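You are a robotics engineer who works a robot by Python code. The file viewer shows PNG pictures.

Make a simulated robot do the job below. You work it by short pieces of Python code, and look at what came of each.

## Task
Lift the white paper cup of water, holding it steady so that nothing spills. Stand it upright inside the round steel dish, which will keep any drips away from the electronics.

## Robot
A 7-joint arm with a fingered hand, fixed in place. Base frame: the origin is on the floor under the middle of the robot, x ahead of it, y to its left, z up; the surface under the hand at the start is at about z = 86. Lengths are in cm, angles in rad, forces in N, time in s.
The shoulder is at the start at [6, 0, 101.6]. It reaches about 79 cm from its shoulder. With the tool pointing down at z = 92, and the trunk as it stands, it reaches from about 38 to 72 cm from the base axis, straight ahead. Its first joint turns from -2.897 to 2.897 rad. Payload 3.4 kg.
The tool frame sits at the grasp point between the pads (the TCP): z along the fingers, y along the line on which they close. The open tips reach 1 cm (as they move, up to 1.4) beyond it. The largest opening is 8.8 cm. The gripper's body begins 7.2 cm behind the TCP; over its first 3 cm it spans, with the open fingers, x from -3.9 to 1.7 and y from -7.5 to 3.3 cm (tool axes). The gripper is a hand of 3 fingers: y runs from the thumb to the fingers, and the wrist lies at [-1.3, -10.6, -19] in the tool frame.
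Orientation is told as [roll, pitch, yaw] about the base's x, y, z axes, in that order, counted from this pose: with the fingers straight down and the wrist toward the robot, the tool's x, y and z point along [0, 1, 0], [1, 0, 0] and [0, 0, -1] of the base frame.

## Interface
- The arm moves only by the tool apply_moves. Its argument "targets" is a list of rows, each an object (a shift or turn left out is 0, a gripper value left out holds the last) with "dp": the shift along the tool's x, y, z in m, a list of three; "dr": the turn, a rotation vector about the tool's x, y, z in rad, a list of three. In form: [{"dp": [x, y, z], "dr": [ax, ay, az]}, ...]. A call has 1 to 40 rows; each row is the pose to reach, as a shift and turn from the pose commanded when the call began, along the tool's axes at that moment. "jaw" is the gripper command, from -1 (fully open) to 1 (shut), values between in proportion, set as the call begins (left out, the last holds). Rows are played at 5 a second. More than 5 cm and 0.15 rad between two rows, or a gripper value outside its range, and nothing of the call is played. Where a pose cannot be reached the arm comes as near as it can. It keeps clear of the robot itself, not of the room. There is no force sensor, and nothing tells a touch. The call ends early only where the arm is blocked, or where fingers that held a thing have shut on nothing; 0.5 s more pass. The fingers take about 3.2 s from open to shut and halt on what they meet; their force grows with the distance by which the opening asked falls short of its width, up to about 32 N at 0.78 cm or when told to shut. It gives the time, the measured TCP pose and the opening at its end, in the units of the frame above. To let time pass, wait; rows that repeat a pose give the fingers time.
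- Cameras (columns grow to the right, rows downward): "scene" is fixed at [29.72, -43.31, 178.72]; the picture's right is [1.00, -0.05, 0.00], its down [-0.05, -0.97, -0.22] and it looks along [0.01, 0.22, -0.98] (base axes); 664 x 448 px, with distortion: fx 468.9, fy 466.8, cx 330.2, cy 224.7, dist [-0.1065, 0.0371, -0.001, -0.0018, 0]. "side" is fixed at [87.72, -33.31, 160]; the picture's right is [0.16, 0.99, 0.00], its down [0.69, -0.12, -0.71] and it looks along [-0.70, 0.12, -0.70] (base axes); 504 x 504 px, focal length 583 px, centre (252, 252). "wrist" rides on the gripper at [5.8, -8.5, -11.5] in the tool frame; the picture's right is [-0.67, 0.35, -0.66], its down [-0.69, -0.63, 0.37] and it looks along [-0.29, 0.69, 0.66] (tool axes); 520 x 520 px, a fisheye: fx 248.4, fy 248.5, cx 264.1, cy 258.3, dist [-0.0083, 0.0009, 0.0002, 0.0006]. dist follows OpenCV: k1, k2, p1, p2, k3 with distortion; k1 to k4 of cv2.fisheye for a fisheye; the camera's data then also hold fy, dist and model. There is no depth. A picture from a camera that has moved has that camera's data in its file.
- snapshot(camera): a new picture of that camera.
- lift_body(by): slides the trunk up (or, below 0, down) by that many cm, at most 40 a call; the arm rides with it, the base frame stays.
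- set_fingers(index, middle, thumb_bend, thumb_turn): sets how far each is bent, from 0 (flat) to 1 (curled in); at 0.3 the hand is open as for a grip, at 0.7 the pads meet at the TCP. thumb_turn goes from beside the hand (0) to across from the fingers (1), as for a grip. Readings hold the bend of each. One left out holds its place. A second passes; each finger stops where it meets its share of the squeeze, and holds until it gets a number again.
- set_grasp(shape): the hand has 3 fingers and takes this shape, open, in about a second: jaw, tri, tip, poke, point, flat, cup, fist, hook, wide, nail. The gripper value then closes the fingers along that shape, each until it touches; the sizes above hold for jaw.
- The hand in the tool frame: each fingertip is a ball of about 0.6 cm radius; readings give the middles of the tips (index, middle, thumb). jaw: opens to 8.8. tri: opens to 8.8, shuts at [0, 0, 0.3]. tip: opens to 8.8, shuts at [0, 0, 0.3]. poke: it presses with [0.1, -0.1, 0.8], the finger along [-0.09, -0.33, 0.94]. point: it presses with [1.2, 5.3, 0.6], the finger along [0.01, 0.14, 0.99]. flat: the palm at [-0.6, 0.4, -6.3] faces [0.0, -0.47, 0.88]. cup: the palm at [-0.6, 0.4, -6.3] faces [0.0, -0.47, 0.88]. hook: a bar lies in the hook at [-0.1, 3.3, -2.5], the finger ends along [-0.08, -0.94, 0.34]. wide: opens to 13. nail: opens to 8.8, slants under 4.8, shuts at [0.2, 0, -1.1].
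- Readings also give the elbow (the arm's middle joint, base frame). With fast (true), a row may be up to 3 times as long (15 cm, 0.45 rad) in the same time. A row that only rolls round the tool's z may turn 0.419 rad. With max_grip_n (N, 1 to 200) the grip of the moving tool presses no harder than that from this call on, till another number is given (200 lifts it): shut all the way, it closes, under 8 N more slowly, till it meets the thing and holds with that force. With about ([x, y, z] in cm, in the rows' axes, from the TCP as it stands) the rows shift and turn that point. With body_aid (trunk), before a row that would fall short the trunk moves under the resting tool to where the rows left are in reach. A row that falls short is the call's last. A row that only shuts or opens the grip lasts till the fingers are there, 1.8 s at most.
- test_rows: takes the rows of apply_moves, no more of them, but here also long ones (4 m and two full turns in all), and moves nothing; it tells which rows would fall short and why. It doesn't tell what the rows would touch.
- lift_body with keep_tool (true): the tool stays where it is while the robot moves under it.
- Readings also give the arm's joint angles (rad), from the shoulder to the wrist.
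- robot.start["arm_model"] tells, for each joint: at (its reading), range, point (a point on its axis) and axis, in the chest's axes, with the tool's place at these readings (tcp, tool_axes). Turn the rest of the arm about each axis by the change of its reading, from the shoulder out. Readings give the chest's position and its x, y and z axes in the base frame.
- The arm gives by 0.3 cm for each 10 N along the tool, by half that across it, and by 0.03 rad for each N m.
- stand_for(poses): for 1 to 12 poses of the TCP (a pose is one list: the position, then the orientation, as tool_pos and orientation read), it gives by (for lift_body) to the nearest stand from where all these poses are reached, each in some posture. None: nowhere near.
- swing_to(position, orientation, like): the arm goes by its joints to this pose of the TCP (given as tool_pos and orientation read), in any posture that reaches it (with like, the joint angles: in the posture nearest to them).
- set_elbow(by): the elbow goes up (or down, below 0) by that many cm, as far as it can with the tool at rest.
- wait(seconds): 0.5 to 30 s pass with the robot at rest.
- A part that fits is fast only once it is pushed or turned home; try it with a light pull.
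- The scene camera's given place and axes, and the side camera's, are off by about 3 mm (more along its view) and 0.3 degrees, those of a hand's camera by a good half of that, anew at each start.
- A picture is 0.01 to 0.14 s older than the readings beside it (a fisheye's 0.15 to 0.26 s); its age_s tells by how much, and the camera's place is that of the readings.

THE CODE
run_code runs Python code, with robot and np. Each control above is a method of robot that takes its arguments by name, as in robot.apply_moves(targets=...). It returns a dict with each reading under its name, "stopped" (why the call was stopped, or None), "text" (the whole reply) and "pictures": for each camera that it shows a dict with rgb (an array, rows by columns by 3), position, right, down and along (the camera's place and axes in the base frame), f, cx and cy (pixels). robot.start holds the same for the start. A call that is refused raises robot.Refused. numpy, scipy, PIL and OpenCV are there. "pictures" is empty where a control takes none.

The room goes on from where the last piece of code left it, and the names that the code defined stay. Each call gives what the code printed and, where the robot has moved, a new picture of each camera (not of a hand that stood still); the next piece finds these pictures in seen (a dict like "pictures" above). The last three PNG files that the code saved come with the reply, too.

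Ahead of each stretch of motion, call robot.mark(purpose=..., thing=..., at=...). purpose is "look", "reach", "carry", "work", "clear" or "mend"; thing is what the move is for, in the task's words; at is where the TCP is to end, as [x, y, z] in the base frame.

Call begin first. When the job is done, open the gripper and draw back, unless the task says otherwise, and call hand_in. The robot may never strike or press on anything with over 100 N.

Request:
begin()

```text
The code runs in /workdir/runs/start0.
t: 0.0
tool_pos: [40.01, -7.09, 114.69]
orientation: [0.001, 0.001, 0.0]
grip_width: 8.74
shape: jaw
bend: [0.3, 0.3, 0.3, 0.97]
fingertips: [[0.59, 4.92, 0.15], [-0.96, 5.03, 0.27], [0.1, -4.95, 0.15]]
joint angles: [0.272, -0.347, -0.054, 1.822, 0.204, 1.056, -0.374]
elbow: [0.84, 1.24, 127.48]
trunk travel left (down, up): [-48.9, 10.1]
chest position: [-0.13, -0.01, 101.61]
chest axes: [[1.0, 0.0, 0.0007], [0.0, 1.0, -0.0005], [-0.0007, 0.0005, 1.0]]
at 0 s; pictures: scene, wrist, side
```

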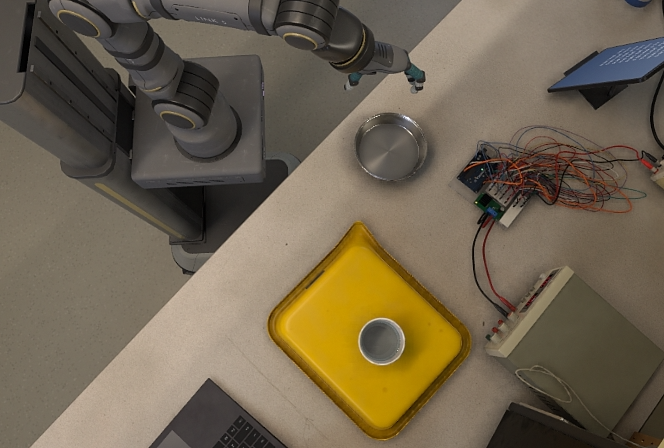

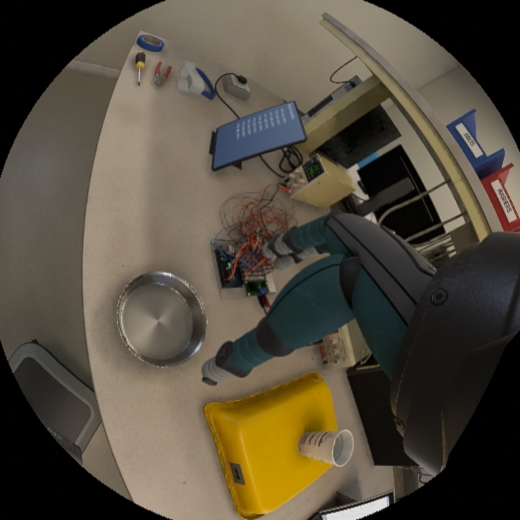

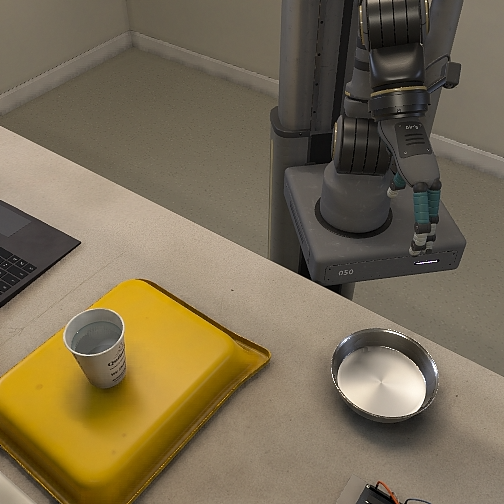

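```python
import cv2, json
from PIL import Image
S=robot.start
print(S.keys())
print(S['arm_model'])
for k,p in S['pictures'].items():
    print(k,{a:b for a,b in p.items() if a!='rgb'})
def crop(p,box,s,name):
    im=Image.fromarray(np.asarray(p['rgb']).astype(np.uint8)).crop(box)
    im=im.resize((im.width*s,im.height*s),Image.BICUBIC); im.save(name)
P=S['pictures']
crop(P['scene'],(342,301,422,381),10,'a.png')
crop(P['side'],(50,298,150,398),9,'b.png')
crop(P['wrist'],(280,400,380,500),9,'c.png')
```

```text
dict_keys(['stopped', 'text', 't', 'tool_pos', 'orientation', 'grip_width', 'shape', 'bend', 'fingertips', 'joint angles', 'elbow', 'trunk travel left (down, up)', 'chest position', 'chest axes', 'pictures', 'arm_model'])
{'at': [0.27245, -0.34715, -0.05358, 1.82212, 0.20403, 1.05662, -0.37315], 'range': [[-2.86234, 2.86234], [-1.46608, 2.05949], [-2.56563, 2.56563], [0.03491, 2.56563], [-2.86234, 2.86234], [-2.00713, 2.00713], [-3.00197, 3.00197]], 'point': [[6.06, -0.04, -15.32], [6.07, -0.05, 0.03], [3.51, 0.67, 7.38], [0.6, 1.28, 25.68], [9.65, -1.83, 30.03], [29.58, -8.54, 32.03], [33.79, -8.53, 26.43]], 'axis': [[-0.0007, 0.0005, -1.0], [0.2691, 0.9631, 0.0003], [-0.3271, 0.0911, 0.9406], [0.3172, 0.9482, 0.0184], [0.9435, -0.3175, 0.0945], [0.2913, 0.931, 0.2197], [0.6013, 0.0004, -0.799]], 'slides': [False, False, False, False, False, False, False], 'tcp': [40.16, -7.26, 13.04], 'tool_axes': [[0.0, 1.0, 0.0006], [1.0, 0.0, -0.0006], [-0.0006, 0.0006, -1.0]]}
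scene {'position': array([ 29.72, -43.31, 178.72]), 'right': array([ 0.9985, -0.0545,  0.    ]), 'down': array([-0.0532, -0.9738, -0.2211]), 'along': array([ 0.0121,  0.2207, -0.9753]), 'f': 468.9, 'cx': 330.2, 'cy': 224.7, 'fy': 466.8, 'dist': array([-0.1065,  0.0371, -0.001 , -0.0018,  0.    ]), 'model': 'radial', 'age_s': 0.044}
wrist {'position': array([ 31.45,  -1.34, 126.27]), 'right': array([ 0.3491, -0.6688,  0.6564]), 'down': array([-0.629 , -0.6864, -0.3648]), 'along': array([ 0.6946, -0.2856, -0.6602]), 'f': 248.4, 'cx': 264.1, 'cy': 258.3, 'fy': 248.5, 'dist': array([-0.0083,  0.0009,  0.0002,  0.0006]), 'model': 'fisheye', 'age_s': 0.224}
side {'position': array([ 87.72, -33.31, 160.  ]), 'right': array([0.1638, 0.9865, 0.    ]), 'down': array([ 0.6941, -0.1153, -0.7105]), 'along': array([-0.701 ,  0.1164, -0.7036]), 'f': 582.7, 'cx': 252.0, 'cy': 252.0, 'age_s': 0.062}
at 0 s; pictures: a.png, b.png, c.png
```

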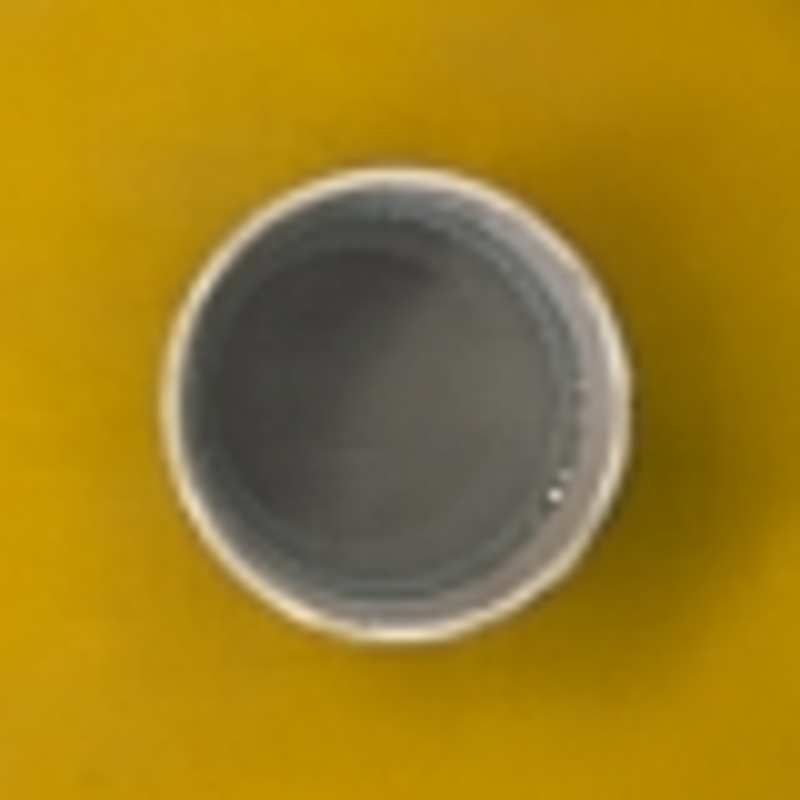

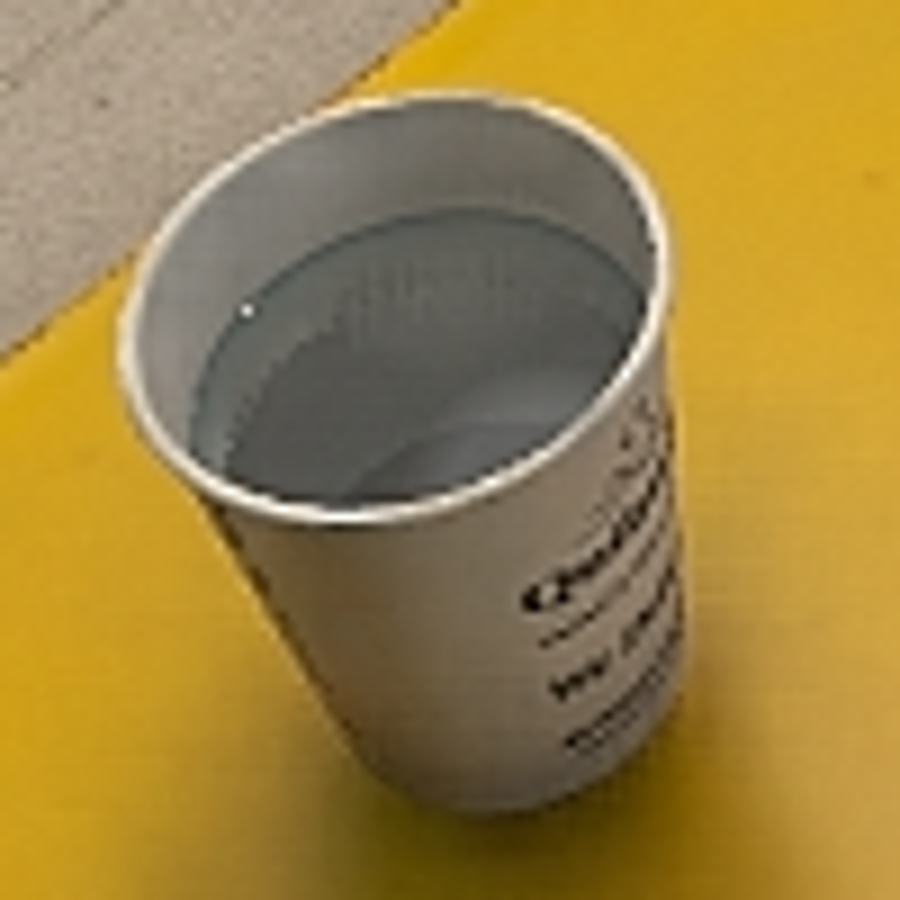

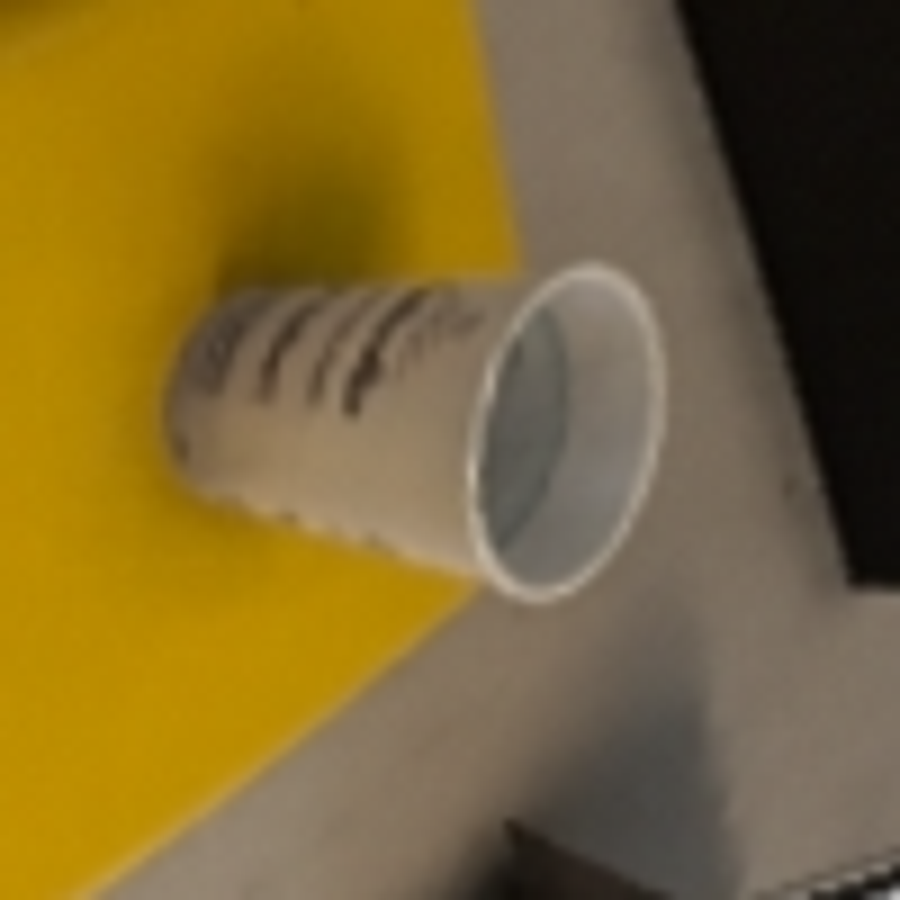

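```python
crop(P['scene'],(345,102,435,192),10,'a.png')
crop(P['side'],(322,312,450,440),7,'b.png')
crop(P['wrist'],(106,262,218,374),8,'c.png')
def ray(p,u,v):
    K=np.array([[p['f'],0,p['cx']],[0,p.get('fy',p['f']),p['cy']],[0,0,1]])
    pt=np.array([[[u,v]]],float)
    if p.get('model')=='fisheye': n=cv2.fisheye.undistortPoints(pt,K,np.array(p['dist'],float))[0,0]
    elif 'dist' in p: n=cv2.undistortPoints(pt,K,np.array(p['dist'],float))[0,0]
    else: n=[(u-p['cx'])/p['f'],(v-p['cy'])/p['f']]
    d=n[0]*p['right']+n[1]*p['down']+p['along']; return d/np.linalg.norm(d)
def proj(p,X):
    X=np.atleast_2d(X).astype(float)-p['position']
    C=X@np.array([p['right'],p['down'],p['along']]).T
    K=np.array([[p['f'],0,p['cx']],[0,p.get('fy',p['f']),p['cy']],[0,0,1]])
    if p.get('model')=='fisheye': return cv2.fisheye.projectPoints(C[None],np.zeros(3),np.zeros(3),K,np.array(p['dist'],float))[0][0]
    return cv2.projectPoints(C,np.zeros(3),np.zeros(3),K,np.array(p.get('dist',np.zeros(5)),float))[0][:,0]
def onz(p,u,v,z):
    d=ray(p,u,v); return p['position']+d*(z-p['position'][2])/d[2]
def tri(obs):
    A=np.zeros((3,3));b=np.zeros(3)
    for p,u,v in obs:
        d=ray(p,u,v);M=np.eye(3)-np.outer(d,d);A+=M;b+=M@p['position']
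    X=np.linalg.solve(A,b)
    return X,[np.round(proj(p,X)[0]-[u,v],1) for p,u,v in obs]
from scipy.optimize import least_squares
def cv(pts,o,s): return np.array(pts)/s+np.array(o)-0.5
def fitc(obs,x0):
    def f(x):
        return np.array([np.linalg.norm(onz(p,u,v,x[2])[:2]-x[:2])-x[3] for p,pts in obs for u,v in pts])
    r=least_squares(f,x0); return np.round(r.x,2),np.round(np.std(r.fun),3)
rs=cv([(398,175),(170,405),(395,634),(622,405),(235,245),(558,245),(232,563),(555,567)],(342,301),10)
rd=cv([(440,97),(125,350),(340,518),(662,262),(250,150),(590,135),(190,473),(550,450)],(50,298),9)
rw=cv([(595,268),(660,390),(540,598),(472,470),(510,335),(620,535)],(280,400),9)
for o in [[(P['scene'],rs),(P['side'],rd),(P['wrist'],rw)],[(P['scene'],rs),(P['side'],rd)],[(P['scene'],rs),(P['wrist'],rw)],[(P['side'],rd),(P['wrist'],rw)]]:
    print(fitc(o,[38,-45,100,4]))
```

```text
(array([ 38.41, -45.8 ,  99.67,   3.79]), np.float64(0.246))
(array([ 38.12, -45.83,  99.19,   3.8 ]), np.float64(0.17))
(array([ 38.29, -45.55,  99.86,   3.76]), np.float64(0.243))
(array([ 38.65, -45.89,  99.7 ,   3.8 ]), np.float64(0.086))
at 0 s; pictures: a.png, b.png, c.png
```

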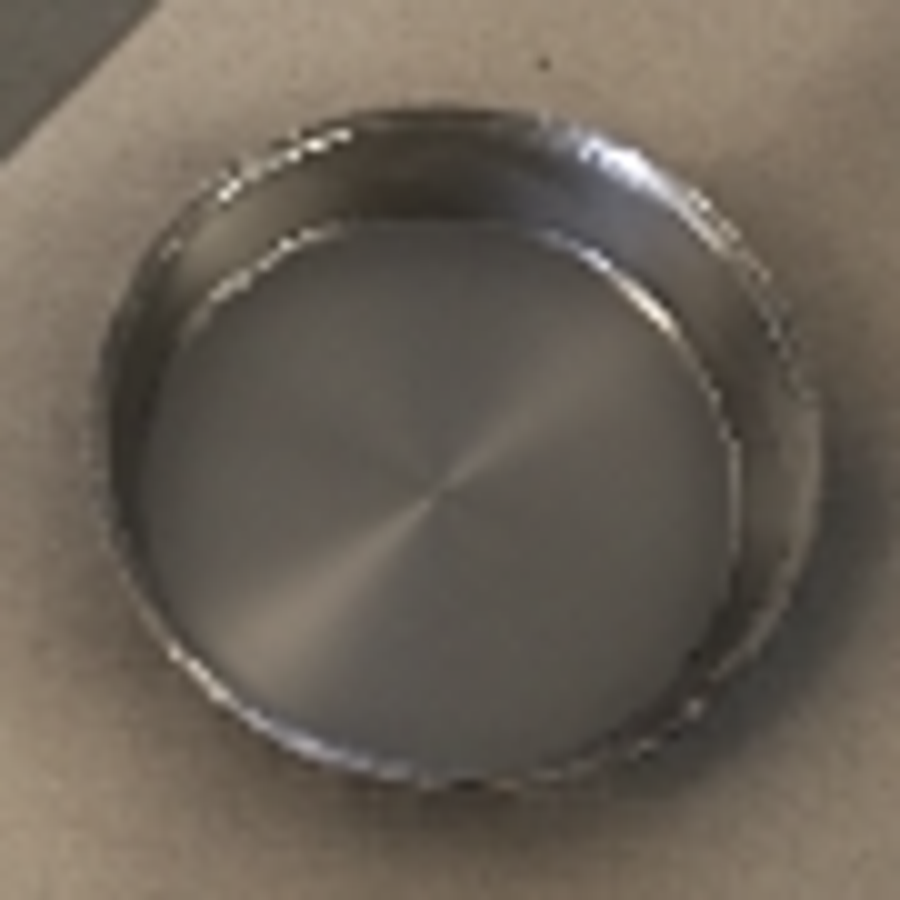

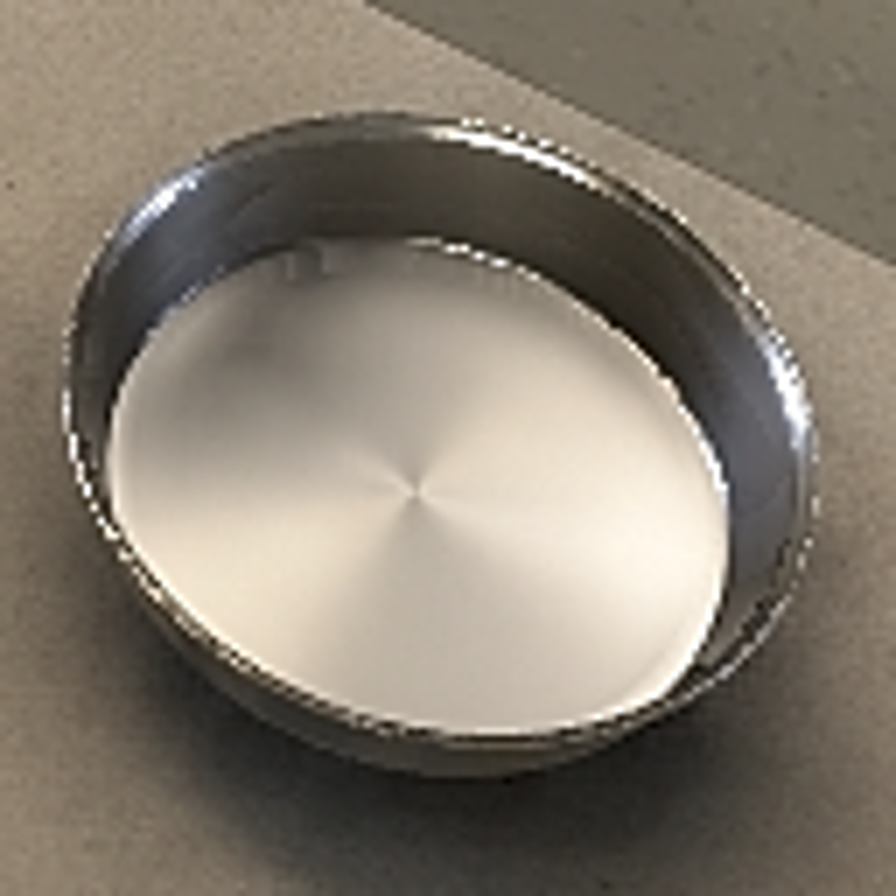

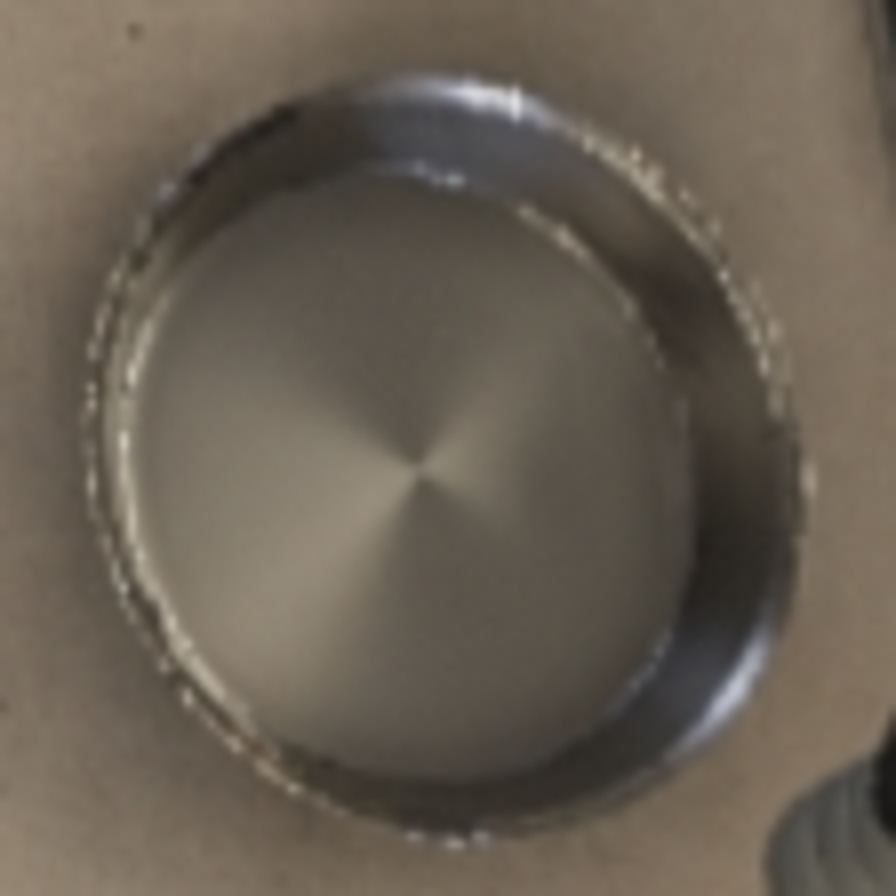

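```python
cs=cv([(437,492)],(345,102),10)[0]; cd=cv([(416,491)],(322,312),7)[0]; cw=cv([(421,472)],(106,262),8)[0]
print(tri([(P['scene'],*cs),(P['side'],*cd),(P['wrist'],*cw)]))
print(tri([(P['scene'],*cs),(P['side'],*cd)]))
print(tri([(P['side'],*cd),(P['wrist'],*cw)]))
print(tri([(P['scene'],*cs),(P['wrist'],*cw)]))
sp_s=cv([(545,64)],(345,102),10)[0]; sp_w=cv([(134,31)],(106,262),8)[0]
print('speck',tri([(P['scene'],*sp_s),(P['wrist'],*sp_w)]))
ds=cv([(440,103),(92,430),(470,790),(824,450),(200,195),(720,215),(190,680),(720,703)],(345,102),10)
dd=cv([(390,112),(62,390),(500,745),(820,480),(160,185),(690,215),(200,640),(740,665)],(322,312),7)
dw=cv([(430,72),(85,440),(455,845),(812,490),(175,180),(690,195),(200,720),(730,745)],(106,262),8)
print('dish rim',fitc([(P['scene'],ds),(P['side'],dd),(P['wrist'],dw)],[42,-8,89,7]))
bd=cv([(380,775),(430,805),(490,815),(560,800),(630,765),(680,705)],(50,298),9)
bw=cv([(225,295),(190,330),(168,390),(170,445),(195,485)],(280,400),9)
print('cup base',fitc([(P['side'],bd),(P['wrist'],bw)],[38,-45,90,2.7]))
wd=cv([(195,420),(235,320),(330,245),(460,208),(570,225),(640,275)],(50,298),9)
ww=cv([(550,310),(570,390),(555,470),(510,548)],(280,400),9)
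print('water',fitc([(P['side'],wd),(P['wrist'],ww)],[38,-45,97,3.4]))
crop(P['scene'],(132,0,664,448),2,'a.png')
crop(P['side'],(0,0,504,504),2,'b.png')
crop(P['wrist'],(0,0,520,520),2,'c.png')
```

```text
(array([44.32431112, -7.21635433, 86.96908197]), [array([ 2.3, -0.5]), array([-1. , -0.8]), array([-1.6,  1.5])])
(array([43.97556228, -6.88688775, 86.10766726]), [array([-0. , -0.3]), array([-0.5,  0.1])])
(array([44.62563128, -7.23609128, 87.25057241]), [array([-0.1, -0.1]), array([-0. , -0.1])])
(array([44.14839421, -7.32842041, 87.45308485]), [array([ 1.8, -0.8]), array([-0.8,  2.3])])
speck (array([47.47234793,  2.97772224, 86.3505907 ]), [array([ 1.4, -1. ]), array([-0.6,  2.1])])
dish rim (array([44.37, -7.3 , 90.04,  7.56]), np.float64(0.258))
cup base (array([ 38.84, -45.67,  90.65,   2.64]), np.float64(0.053))
water (array([ 38.69, -45.79,  97.52,   3.48]), np.float64(0.027))
at 0 s; pictures: a.png, b.png, c.png
```

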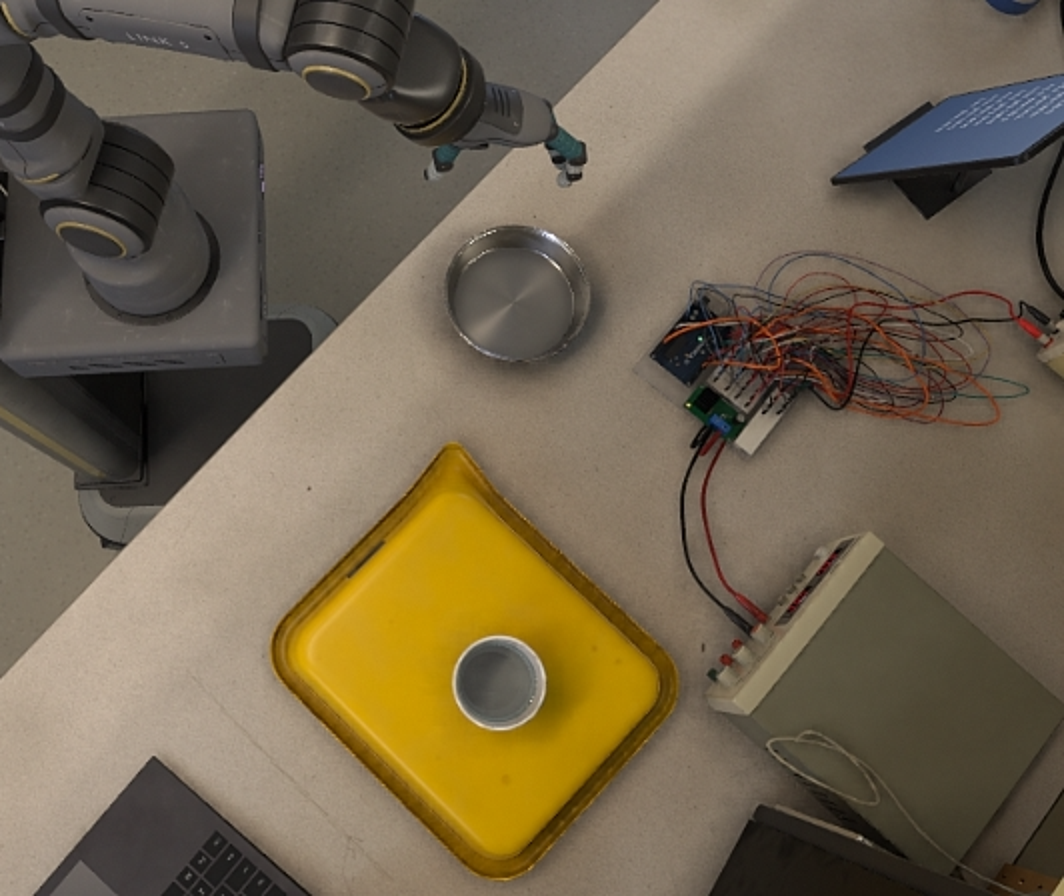

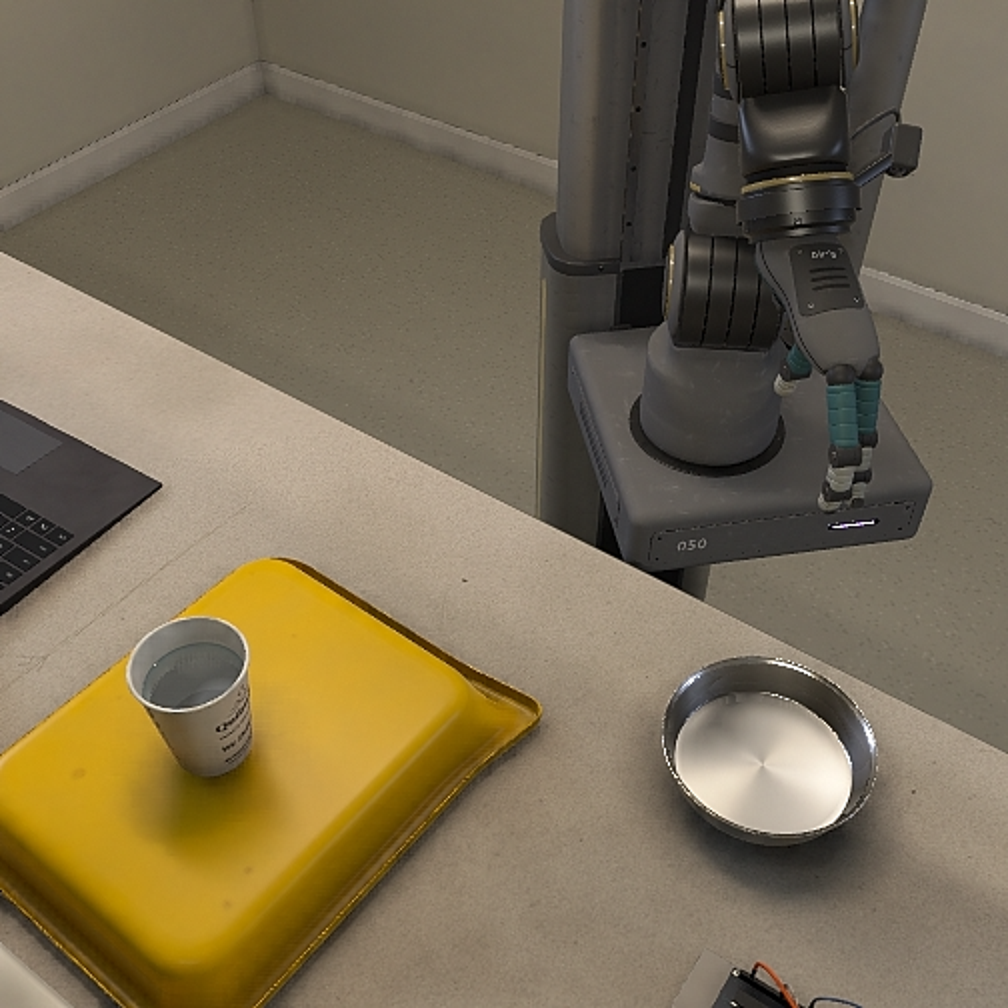

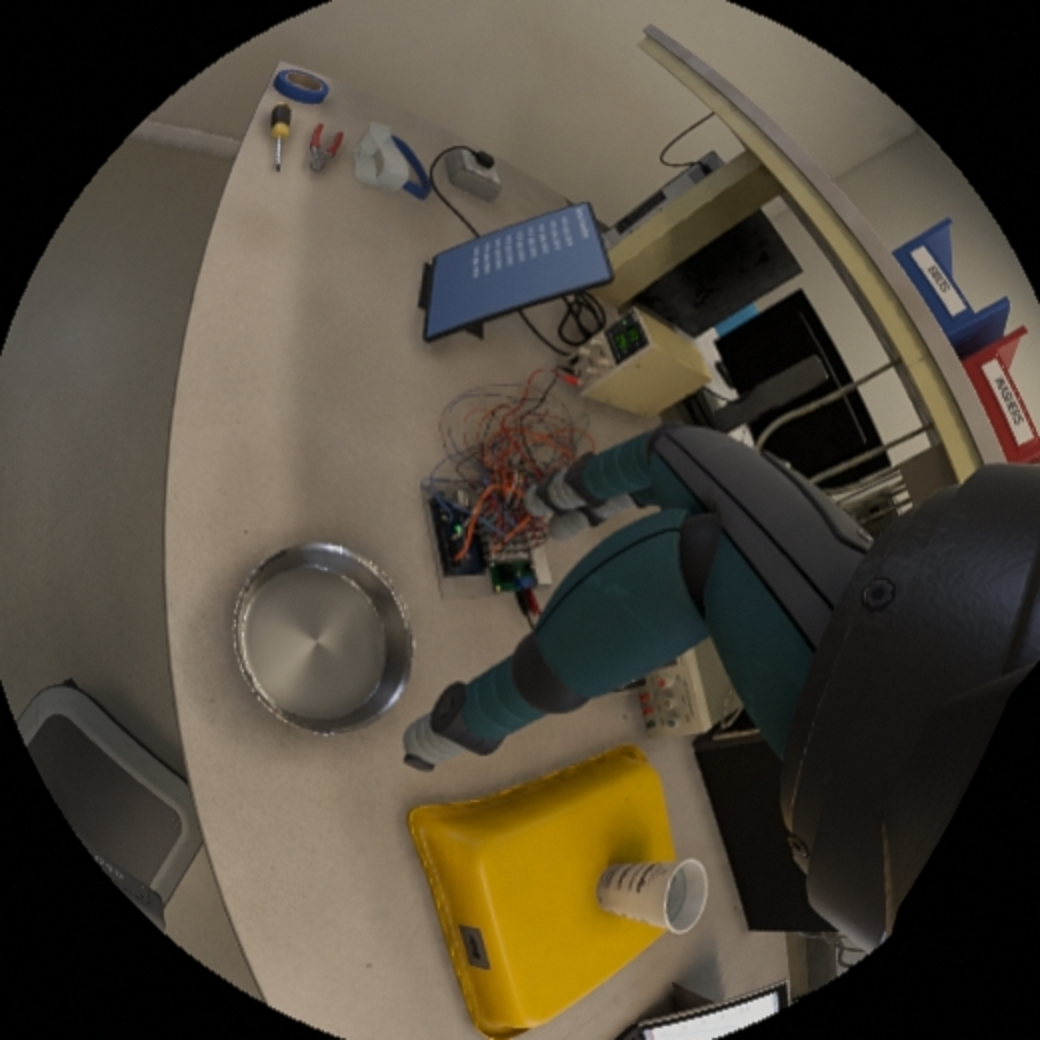

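```python
crop(P['scene'],(330,20,440,110),9,'a.png')
crop(P['side'],(365,150,465,270),8,'b.png')
crop(P['wrist'],(190,200,390,400),5,'c.png')
from scipy.spatial.transform import Rotation as Rot, Slerp
R0=np.array([[0,1,0],[1,0,0],[0,0,-1.]]).T
def Rof(o): return Rot.from_euler('xyz',o).as_matrix()@R0
def oof(R): return Rot.from_matrix(R@R0.T).as_euler('xyz')
T=np.array(S['tool_pos'])+np.array(S['fingertips'])@Rof(S['orientation']).T
print(T)
for k,o,s in [('scene',(330,20),9),('side',(365,150),8),('wrist',(190,200),5)]:
    print(k,(proj(P[k],T)+0.5-o)*s)
```

```text
[[ 44.92984813  -6.4998503  114.53567015]
 [ 45.03972653  -8.04972952 114.41401027]
 [ 35.05985258  -6.98985005 114.54505015]]
scene [[778.97776092 533.54310549]
 [793.76977873 617.86437587]
 [203.91069444 582.30041133]]
side [[491.86376605 784.95504581]
 [387.07472992 809.37205507]
 [223.22584583 347.72952732]]
wrist [[403.34349038 250.13977581]
 [466.64387563 318.73529685]
 [118.69982679 857.35773118]]
at 0 s; pictures: a.png, b.png, c.png
```

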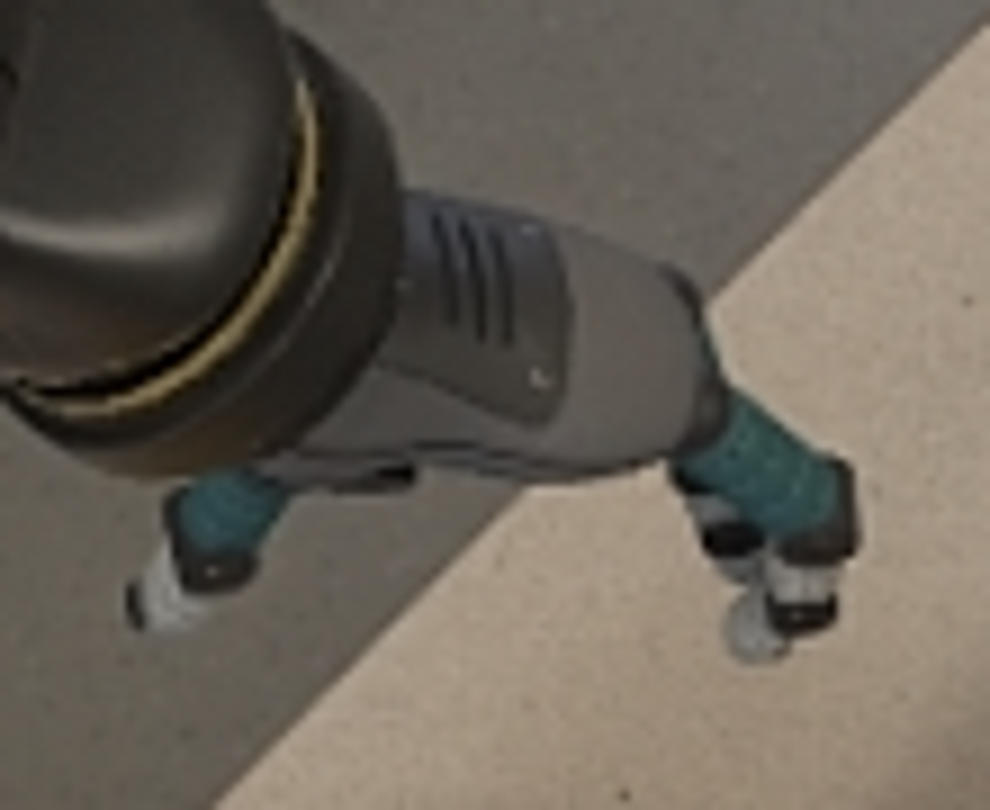

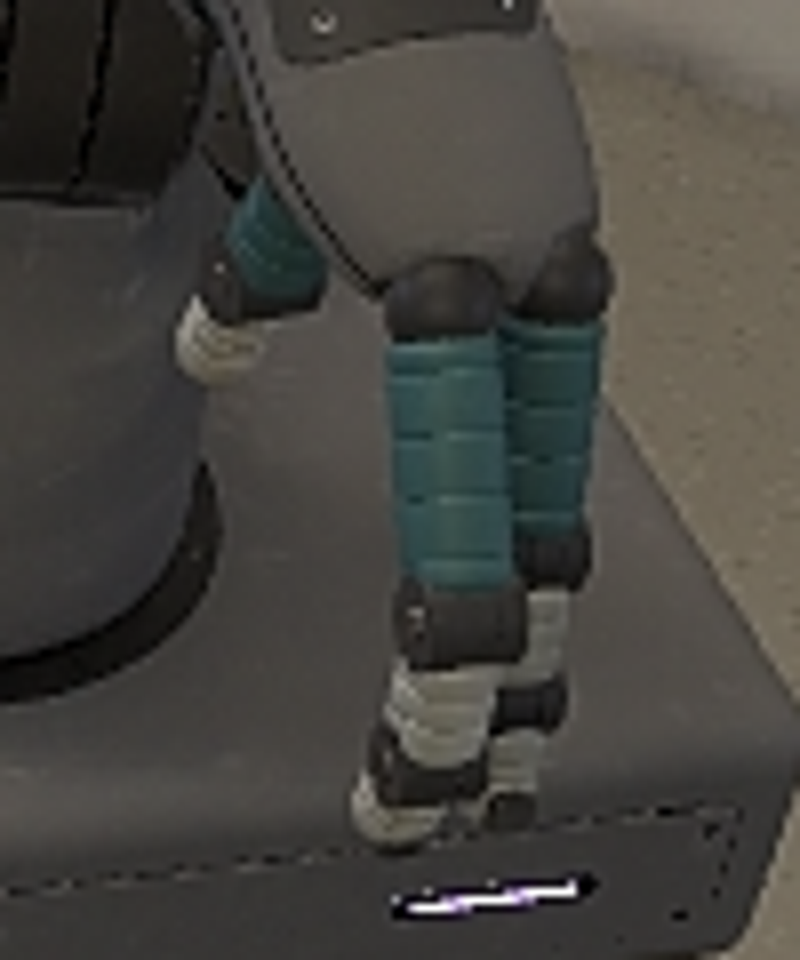

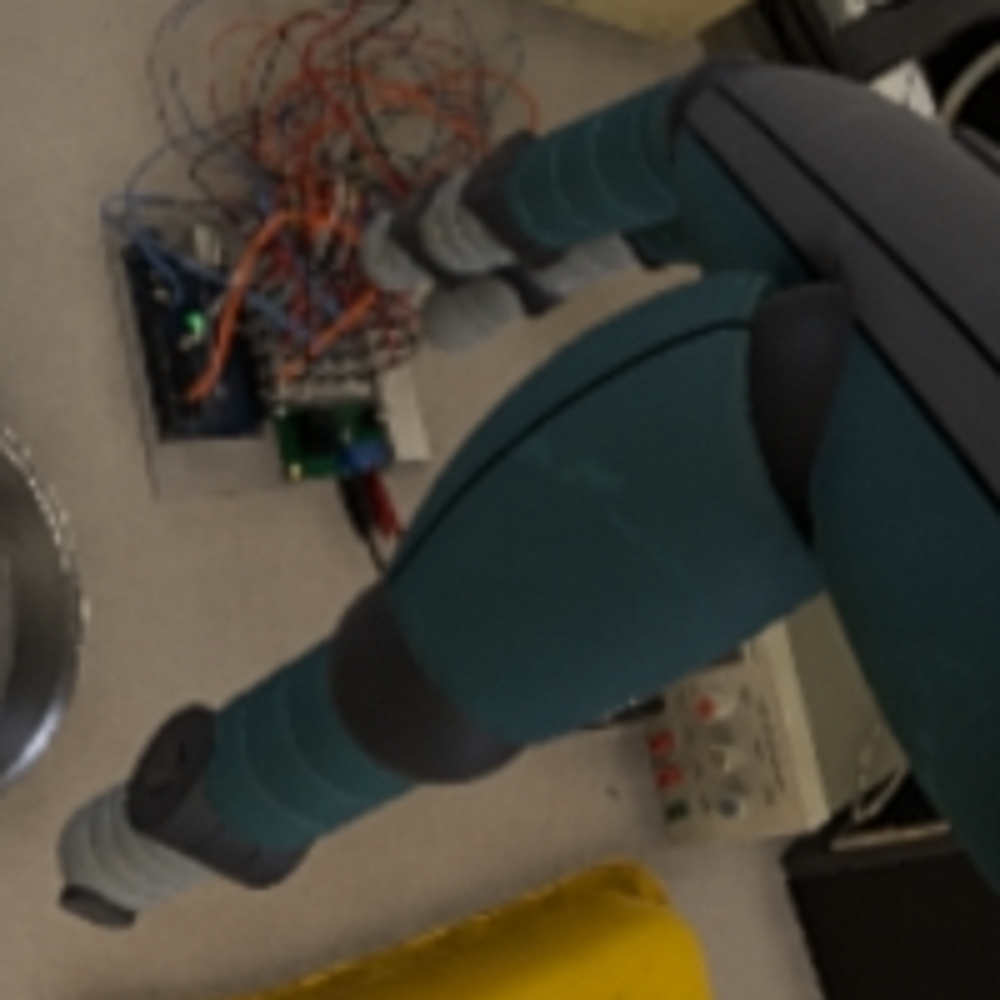

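```python
def blob(p,u,v,r=3):
    g=np.asarray(p['rgb']).astype(float).mean(2); u=int(round(u));v=int(round(v))
    w=g[v-r:v+r+1,u-r:u+r+1]; d=np.median(w)-w; d=np.clip(d-0.4*d.max(),0,None)
    yy,xx=np.mgrid[v-r:v+r+1,u-r:u+r+1]; return np.array([(d*xx).sum(),(d*yy).sum()])/d.sum()
names=['scene','side','wrist']
feat={'dish':{'scene':cs,'side':cd,'wrist':cw},
 'sp1':{'scene':sp_s,'wrist':sp_w},
 'sp2':{'scene':blob(P['scene'],286,243.5),'side':blob(P['side'],232,290),'wrist':blob(P['wrist'],184,482.5)},
 'tr1':{'scene':blob(P['scene'],384,389.5,5),'side':blob(P['side'],39,386,6)},
 'tr2':{'scene':blob(P['scene'],429.5,324,3),'side':blob(P['side'],123.5,435,4)},
 'tr3':{'scene':blob(P['scene'],442,332,3),'side':blob(P['side'],113,452,4)}}
print(feat)
tips=[('scene',1,cv([(758,627)],(330,20),9)[0]),('scene',0,cv([(745,548)],(330,20),9)[0]),('scene',2,cv([(168,598)],(330,20),9)[0]),
('side',1,cv([(393,808)],(365,150),8)[0]),('side',0,cv([(500,788)],(365,150),8)[0]),('side',2,cv([(218,348)],(365,150),8)[0]),
('wrist',0,cv([(400,252)],(190,200),5)[0]),('wrist',1,cv([(458,316)],(190,200),5)[0]),('wrist',2,cv([(115,855)],(190,200),5)[0])]
def adj(p,x):
    q=dict(p); R=Rot.from_rotvec(x[3:]).as_matrix()
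    q['position']=p['position']+x[:3]
    for k in ['right','down','along']: q[k]=R@p[k]
    return q
fk_=list(feat)
def res(x):
    C={n:adj(P[n],x[6*i:6*i+6]) for i,n in enumerate(names)}
    r=[]
    for i,n in enumerate(names):
        s=0.6 if n=='wrist' else 1
        r+=list(x[6*i:6*i+3]/(0.3*s))+list(x[6*i+3:6*i+6]/(0.005*s))
    for j,k in enumerate(fk_):
        X=x[18+3*j:21+3*j]
        for n,uv in feat[k].items(): r+=list((proj(C[n],X)[0]-uv)/0.5)
    for n,i,uv in tips: r+=list((proj(C[n],T[i])[0]-uv)/1.0)
    c=x[-4:]
    for n,pts in [('scene',rs),('side',rd),('wrist',rw)]:
        for u,v in pts: r.append((np.linalg.norm(onz(C[n],u,v,c[2])[:2]-c[:2])-c[3])/0.12)
    return np.array(r)
x0=np.r_[np.zeros(18),np.concatenate([tri([(P[n],*uv) for n,uv in feat[k].items()])[0] for k in fk_]),38.6,-45.8,99.7,3.8]
sol=least_squares(res,x0); x=sol.x
cov=np.linalg.inv(sol.jac.T@sol.jac); sd=np.sqrt(np.diag(cov))
ADJ={n:x[6*i:6*i+6] for i,n in enumerate(names)}
C={n:adj(P[n],ADJ[n]) for n in names}
np.set_printoptions(precision=3,suppress=True)
print(sol.cost,ADJ)
for j,k in enumerate(fk_): print(k,x[18+3*j:21+3*j],sd[18+3*j:21+3*j])
print('rim',x[-4:],sd[-4:])
print('dish rim',fitc([(C['scene'],ds),(C['side'],dd),(C['wrist'],dw)],[42,-8,89,7]))
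print('cup base',fitc([(C['side'],bd),(C['wrist'],bw)],[38,-45,90,2.7]))
tp=np.array(S['tool_pos']);Rs=Rof(S['orientation'])
for nm,ob in {'thumbIP':[('scene',(215,545),(330,20),9),('side',(262,280),(365,150),8),('wrist',(215,800),(190,200),5)],
 'midPIP':[('scene',(815,510),(330,20),9),('side',(460,620),(365,150),8)],
 'idxPIP':[('wrist',(520,205),(190,200),5),('side',(545,555),(365,150),8)],
 'idxMCP':[('wrist',(725,115),(190,200),5),('side',(560,280),(365,150),8)],
 'midMCP':[('scene',(680,410),(330,20),9),('side',(445,300),(365,150),8)]}.items():
    X,e=tri([(C[n],*cv([uv],o,s)[0]) for n,uv,o,s in ob]); print(nm,(X-tp)@Rs,e)
```

```text
{'dish': {'scene': array([388.2, 150.7]), 'side': array([380.92857143, 381.64285714]), 'wrist': array([158.125, 320.5  ])}, 'sp1': {'scene': array([399. , 107.9]), 'wrist': array([122.25 , 265.375])}, 'sp2': {'scene': array([286.04398148, 243.88078704]), 'side': array([231.90747087, 290.        ]), 'wrist': array([183.94202899, 482.3115942 ])}, 'tr1': {'scene': array([384.35914703, 389.19416386]), 'side': array([ 39.36931818, 386.27840909])}, 'tr2': {'scene': array([428.59259259, 323.82804233]), 'side': array([123.46110057, 434.44212524])}, 'tr3': {'scene': array([440.66459627, 330.27018634]), 'side': array([113.21875 , 451.640625])}}
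5.6798088963220765 {'scene': array([ 0.178, -0.091,  0.357,  0.001, -0.005, -0.001]), 'side': array([-0.314,  0.058, -0.331,  0.   ,  0.001, -0.001]), 'wrist': array([-0.027, -0.009,  0.098, -0.   ,  0.   , -0.001])}
dish [44.572 -7.262 87.372] [0.088 0.086 0.178]
sp1 [48.036  3.188 85.874] [0.17  0.155 0.442]
sp2 [ 22.446 -25.773  86.051] [0.128 0.112 0.212]
tr1 [ 39.626 -54.609  90.79 ] [0.159 0.172 0.265]
tr2 [ 48.738 -43.362  90.869] [0.138 0.135 0.237]
tr3 [ 50.885 -44.659  90.891] [0.14  0.139 0.24 ]
rim [ 38.654 -45.661  99.943   3.762] [0.11  0.131 0.146 0.028]
dish rim (array([44.59, -7.34, 90.42,  7.52]), np.float64(0.086))
cup base (array([ 38.81, -45.46,  91.  ,   2.7 ]), np.float64(0.014))
thumbIP [ 0.149 -4.347 -1.487] [array([-0.5, -0.6]), array([-0.4,  0.7]), array([ 1.2, -0.3])]
midPIP [-0.89   5.323 -3.536] [array([ 0. , -0.1]), array([-0.2,  0. ])]
idxPIP [ 0.928  3.684 -3.017] [array([-0.8, -2.2]), array([-1.4, -0.2])]
idxMCP [ 1.064  2.297 -6.622] [array([0.2, 0.5]), array([ 0.3, -0. ])]
midMCP [-0.812  2.612 -6.717] [array([ 0. , -0.7]), array([-0.9,  0.4])]
at 0 s; pictures: none, as the robot has not moved
```

```python
fd=cv([(110,450),(150,340),(250,265),(400,238),(550,280),(670,385),(728,520),(705,640)],(322,312),7)
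fw=cv([(133,380),(127,480),(178,640),(650,665),(690,430),(570,240),(440,178)],(106,262),8)
fs=cv([(230,285),(320,232),(570,243),(660,320),(738,470),(145,450)],(345,102),10)
print('floor',fitc([(C['scene'],fs),(C['side'],fd),(C['wrist'],fw)],[44,-7,87,6]))
ob=cv([(470,778),(350,762),(260,715),(580,762)],(322,312),7)
for z in [86,86.5,87,87.4]: print(z,[round(np.linalg.norm(onz(C['side'],u,v,z)[:2]-[44.58,-7.3]),2) for u,v in ob])
AM=S['arm_model']; q0=np.array(AM['at']); rng=np.array(AM['range'])
def FK(q,cz=101.61):
    R=np.eye(3);t=np.zeros(3);pts=[]
    for i in range(7):
        a=np.array(AM['axis'][i]);p=np.array(AM['point'][i])
        pts.append(R@p+t)
        Ri=Rot.from_rotvec(a/np.linalg.norm(a)*(q[i]-q0[i])).as_matrix()
        t=t+R@(p-Ri@p);R=R@Ri
    c=np.array([-0.13,-0.01,cz])
    return R@np.array(AM['tcp'])+t+c,R@np.array(AM['tool_axes']).T,np.array(pts)+c
def IK(p,R,qi,cz=101.61):
    def f(q):
        a,b,_=FK(q,cz); return np.r_[a-p,30*Rot.from_matrix(b@R.T).as_rotvec(),0.1*(q-qi)]
    r=least_squares(f,np.clip(qi,rng[:,0]+1e-3,rng[:,1]-1e-3),bounds=(rng[:,0],rng[:,1])); return r.x,np.linalg.norm(r.fun[:6])
def Rg(az,tilt):
    az,tilt=np.radians([az,tilt])
    z=np.array([np.cos(az)*np.cos(tilt),np.sin(az)*np.cos(tilt),-np.sin(tilt)])
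    y=np.array([np.sin(az),-np.cos(az),0]); return np.array([np.cross(y,z),y,z]).T
def follow(pa,Ra,pb,Rb,q,n=8):
    sl=Slerp([0,1],Rot.from_matrix([Ra,Rb]));m=0
    for s in np.linspace(0,1,n+1)[1:]:
        q,e=IK(pa+(pb-pa)*s,sl(s).as_matrix(),q);m=max(m,e)
    return q,m
pc=np.array([38.7,-45.6,97.3]);pd=np.array([44.58,-7.3,93.8])
for tilt in [25,40]:
  for az in [-20,0,20]:
    q,e=follow(tp,Rs,pc,Rg(az,tilt),q0); pts=FK(q)[2]
    print('cup',tilt,az,q,round(e,2),'elb',pts[3],'w',pts[5])
    for az2 in [az,az+25,az+45]:
        q2,e=follow(pc,Rg(az,tilt),pd,Rg(az2,tilt),q); pts=FK(q2)[2]
        print('     dish',az2,q2,round(e,2),'elb',pts[3],'w',pts[5])
```

```text
floor (array([44.59, -7.25, 87.55,  6.26]), np.float64(0.054))
86 [np.float64(5.71), np.float64(5.66), np.float64(5.56), np.float64(5.99)]
86.5 [np.float64(5.98), np.float64(5.96), np.float64(5.85), np.float64(6.18)]
87 [np.float64(6.25), np.float64(6.26), np.float64(6.14), np.float64(6.38)]
87.4 [np.float64(6.47), np.float64(6.5), np.float64(6.37), np.float64(6.54)]
cup 25 -20 [-1.038 -1.028 -1.749  2.058  0.543 -0.803 -0.062] 0.0 elb [ -2.626 -21.256 114.558] w [ 25.649 -29.581 104.175]
     dish -20 [-2.142 -1.032 -1.726  2.417  1.013 -2.007  0.53 ] 0.0 elb [ 21.035 -17.265 114.513] w [ 31.529   8.717 100.68 ]
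     dish 5 [-1.884 -0.57  -1.751  2.566  0.851 -1.298  0.539] 3.15 elb [ 13.647 -12.908 123.206] w [ 29.062   2.665 100.925]
     dish 25 [-1.433 -0.602 -1.712  2.566  0.224 -0.75   0.552] 4.33 elb [  7.232 -15.548 122.807] w [ 28.196  -6.926 101.295]
cup 25 0 [ 0.575  0.522 -0.681  1.941  2.29   0.78  -0.991] 0.0 elb [ 17.613 -10.191 122.869] w [ 20.96  -35.005 104.172]
     dish 0 [-1.65   1.214 -1.502  2.566  2.862  0.147 -0.202] 2.85 elb [  7.41   24.604 110.542] w [ 28.843   4.062 100.785]
     dish 25 [-1.04   0.418 -1.352  2.566  2.862  0.781 -1.278] 4.32 elb [ 14.526   7.927 125.138] w [ 28.188  -6.921 101.276]
     dish 45 [ 0.101  0.135 -0.491  2.566  2.262  0.94  -1.425] 0.84 elb [ 12.244  -2.337 127.03 ] w [ 25.249 -13.036 100.706]
cup 25 20 [ 0.849  0.664 -0.552  1.67   1.905  1.087 -0.835] 0.0 elb [ 16.729 -15.018 120.332] w [ 18.406 -41.712 104.172]
     dish 20 [-1.281  0.905 -1.493  2.566  2.862  0.735 -0.741] 4.5 elb [ 15.127  18.725 117.529] w [ 28.848  -4.224 101.355]
     dish 45 [ 0.249  0.126 -0.344  2.566  2.261  0.926 -1.44 ] 0.84 elb [ 11.945  -2.785 127.059] w [ 25.249 -13.036 100.706]
     dish 65 [ 0.429  0.276 -0.297  2.353  1.787  1.136 -1.28 ] 0.0 elb [ 14.856  -5.248 125.789] w [ 27.479 -18.898 100.672]
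cup 40 -20 [-1.25  -0.589 -2.011  1.944  1.092 -0.558 -0.271] 0.01 elb [  3.943 -15.935 122.462] w [ 27.89  -30.395 108.532]
     dish -20 [-2.173 -0.45  -1.814  2.332  1.565 -1.43   0.359] 0.0 elb [ 15.542  -8.14  124.708] w [ 33.77    7.902 105.036]
     dish 5 [-1.117 -0.142 -1.012  2.566  1.276 -0.784  0.305] 0.58 elb [  7.743  -3.039 127.668] w [ 28.861   2.019 105.195]
     dish 25 [-0.636 -0.16  -0.822  2.566  0.563 -0.381  0.556] 2.11 elb [  5.959  -3.192 127.713] w [ 28.356  -4.663 105.969]
cup 40 0 [ 0.594  0.421 -0.598  1.869  1.903  0.464 -0.818] 0.0 elb [ 15.822  -9.062 124.243] w [ 23.343 -35.006 108.529]
     dish 0 [-1.716  0.847 -1.68   2.547  2.862 -0.046 -0.694] 0.32 elb [  6.542  19.468 119.19 ] w [ 29.222   3.293 105.03 ]
     dish 25 [ 1.441 -0.312  1.199  2.566  2.862  0.321 -1.489] 2.12 elb [  8.25    7.089 126.805] w [ 28.361  -4.655 105.968]
     dish 45 [ 0.184 -0.072 -0.296  2.566  2.21   0.51  -1.458] 0.12 elb [  7.136  -1.308 127.843] w [ 26.342 -10.742 105.069]
cup 40 20 [ 0.795  0.567 -0.549  1.649  1.635  0.865 -0.763] 0.0 elb [ 16.191 -13.064 122.02 ] w [ 20.645 -40.897 108.529]
     dish 20 [ 1.505 -0.484  1.322  2.566  2.862  0.274 -1.268] 2.04 elb [  8.526  11.498 125.081] w [ 28.676  -2.767 105.922]
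     dish 45 [ 0.296 -0.07  -0.185  2.566  2.206  0.516 -1.45 ] 0.12 elb [  7.234  -1.121 127.847] w [ 26.342 -10.742 105.069]
     dish 65 [ 0.392  0.103 -0.249  2.369  1.647  0.827 -1.227] 0.0 elb [ 11.157  -3.137 127.192] w [ 28.487 -16.738 105.028]
at 0 s; pictures: none, as the robot has not moved
```

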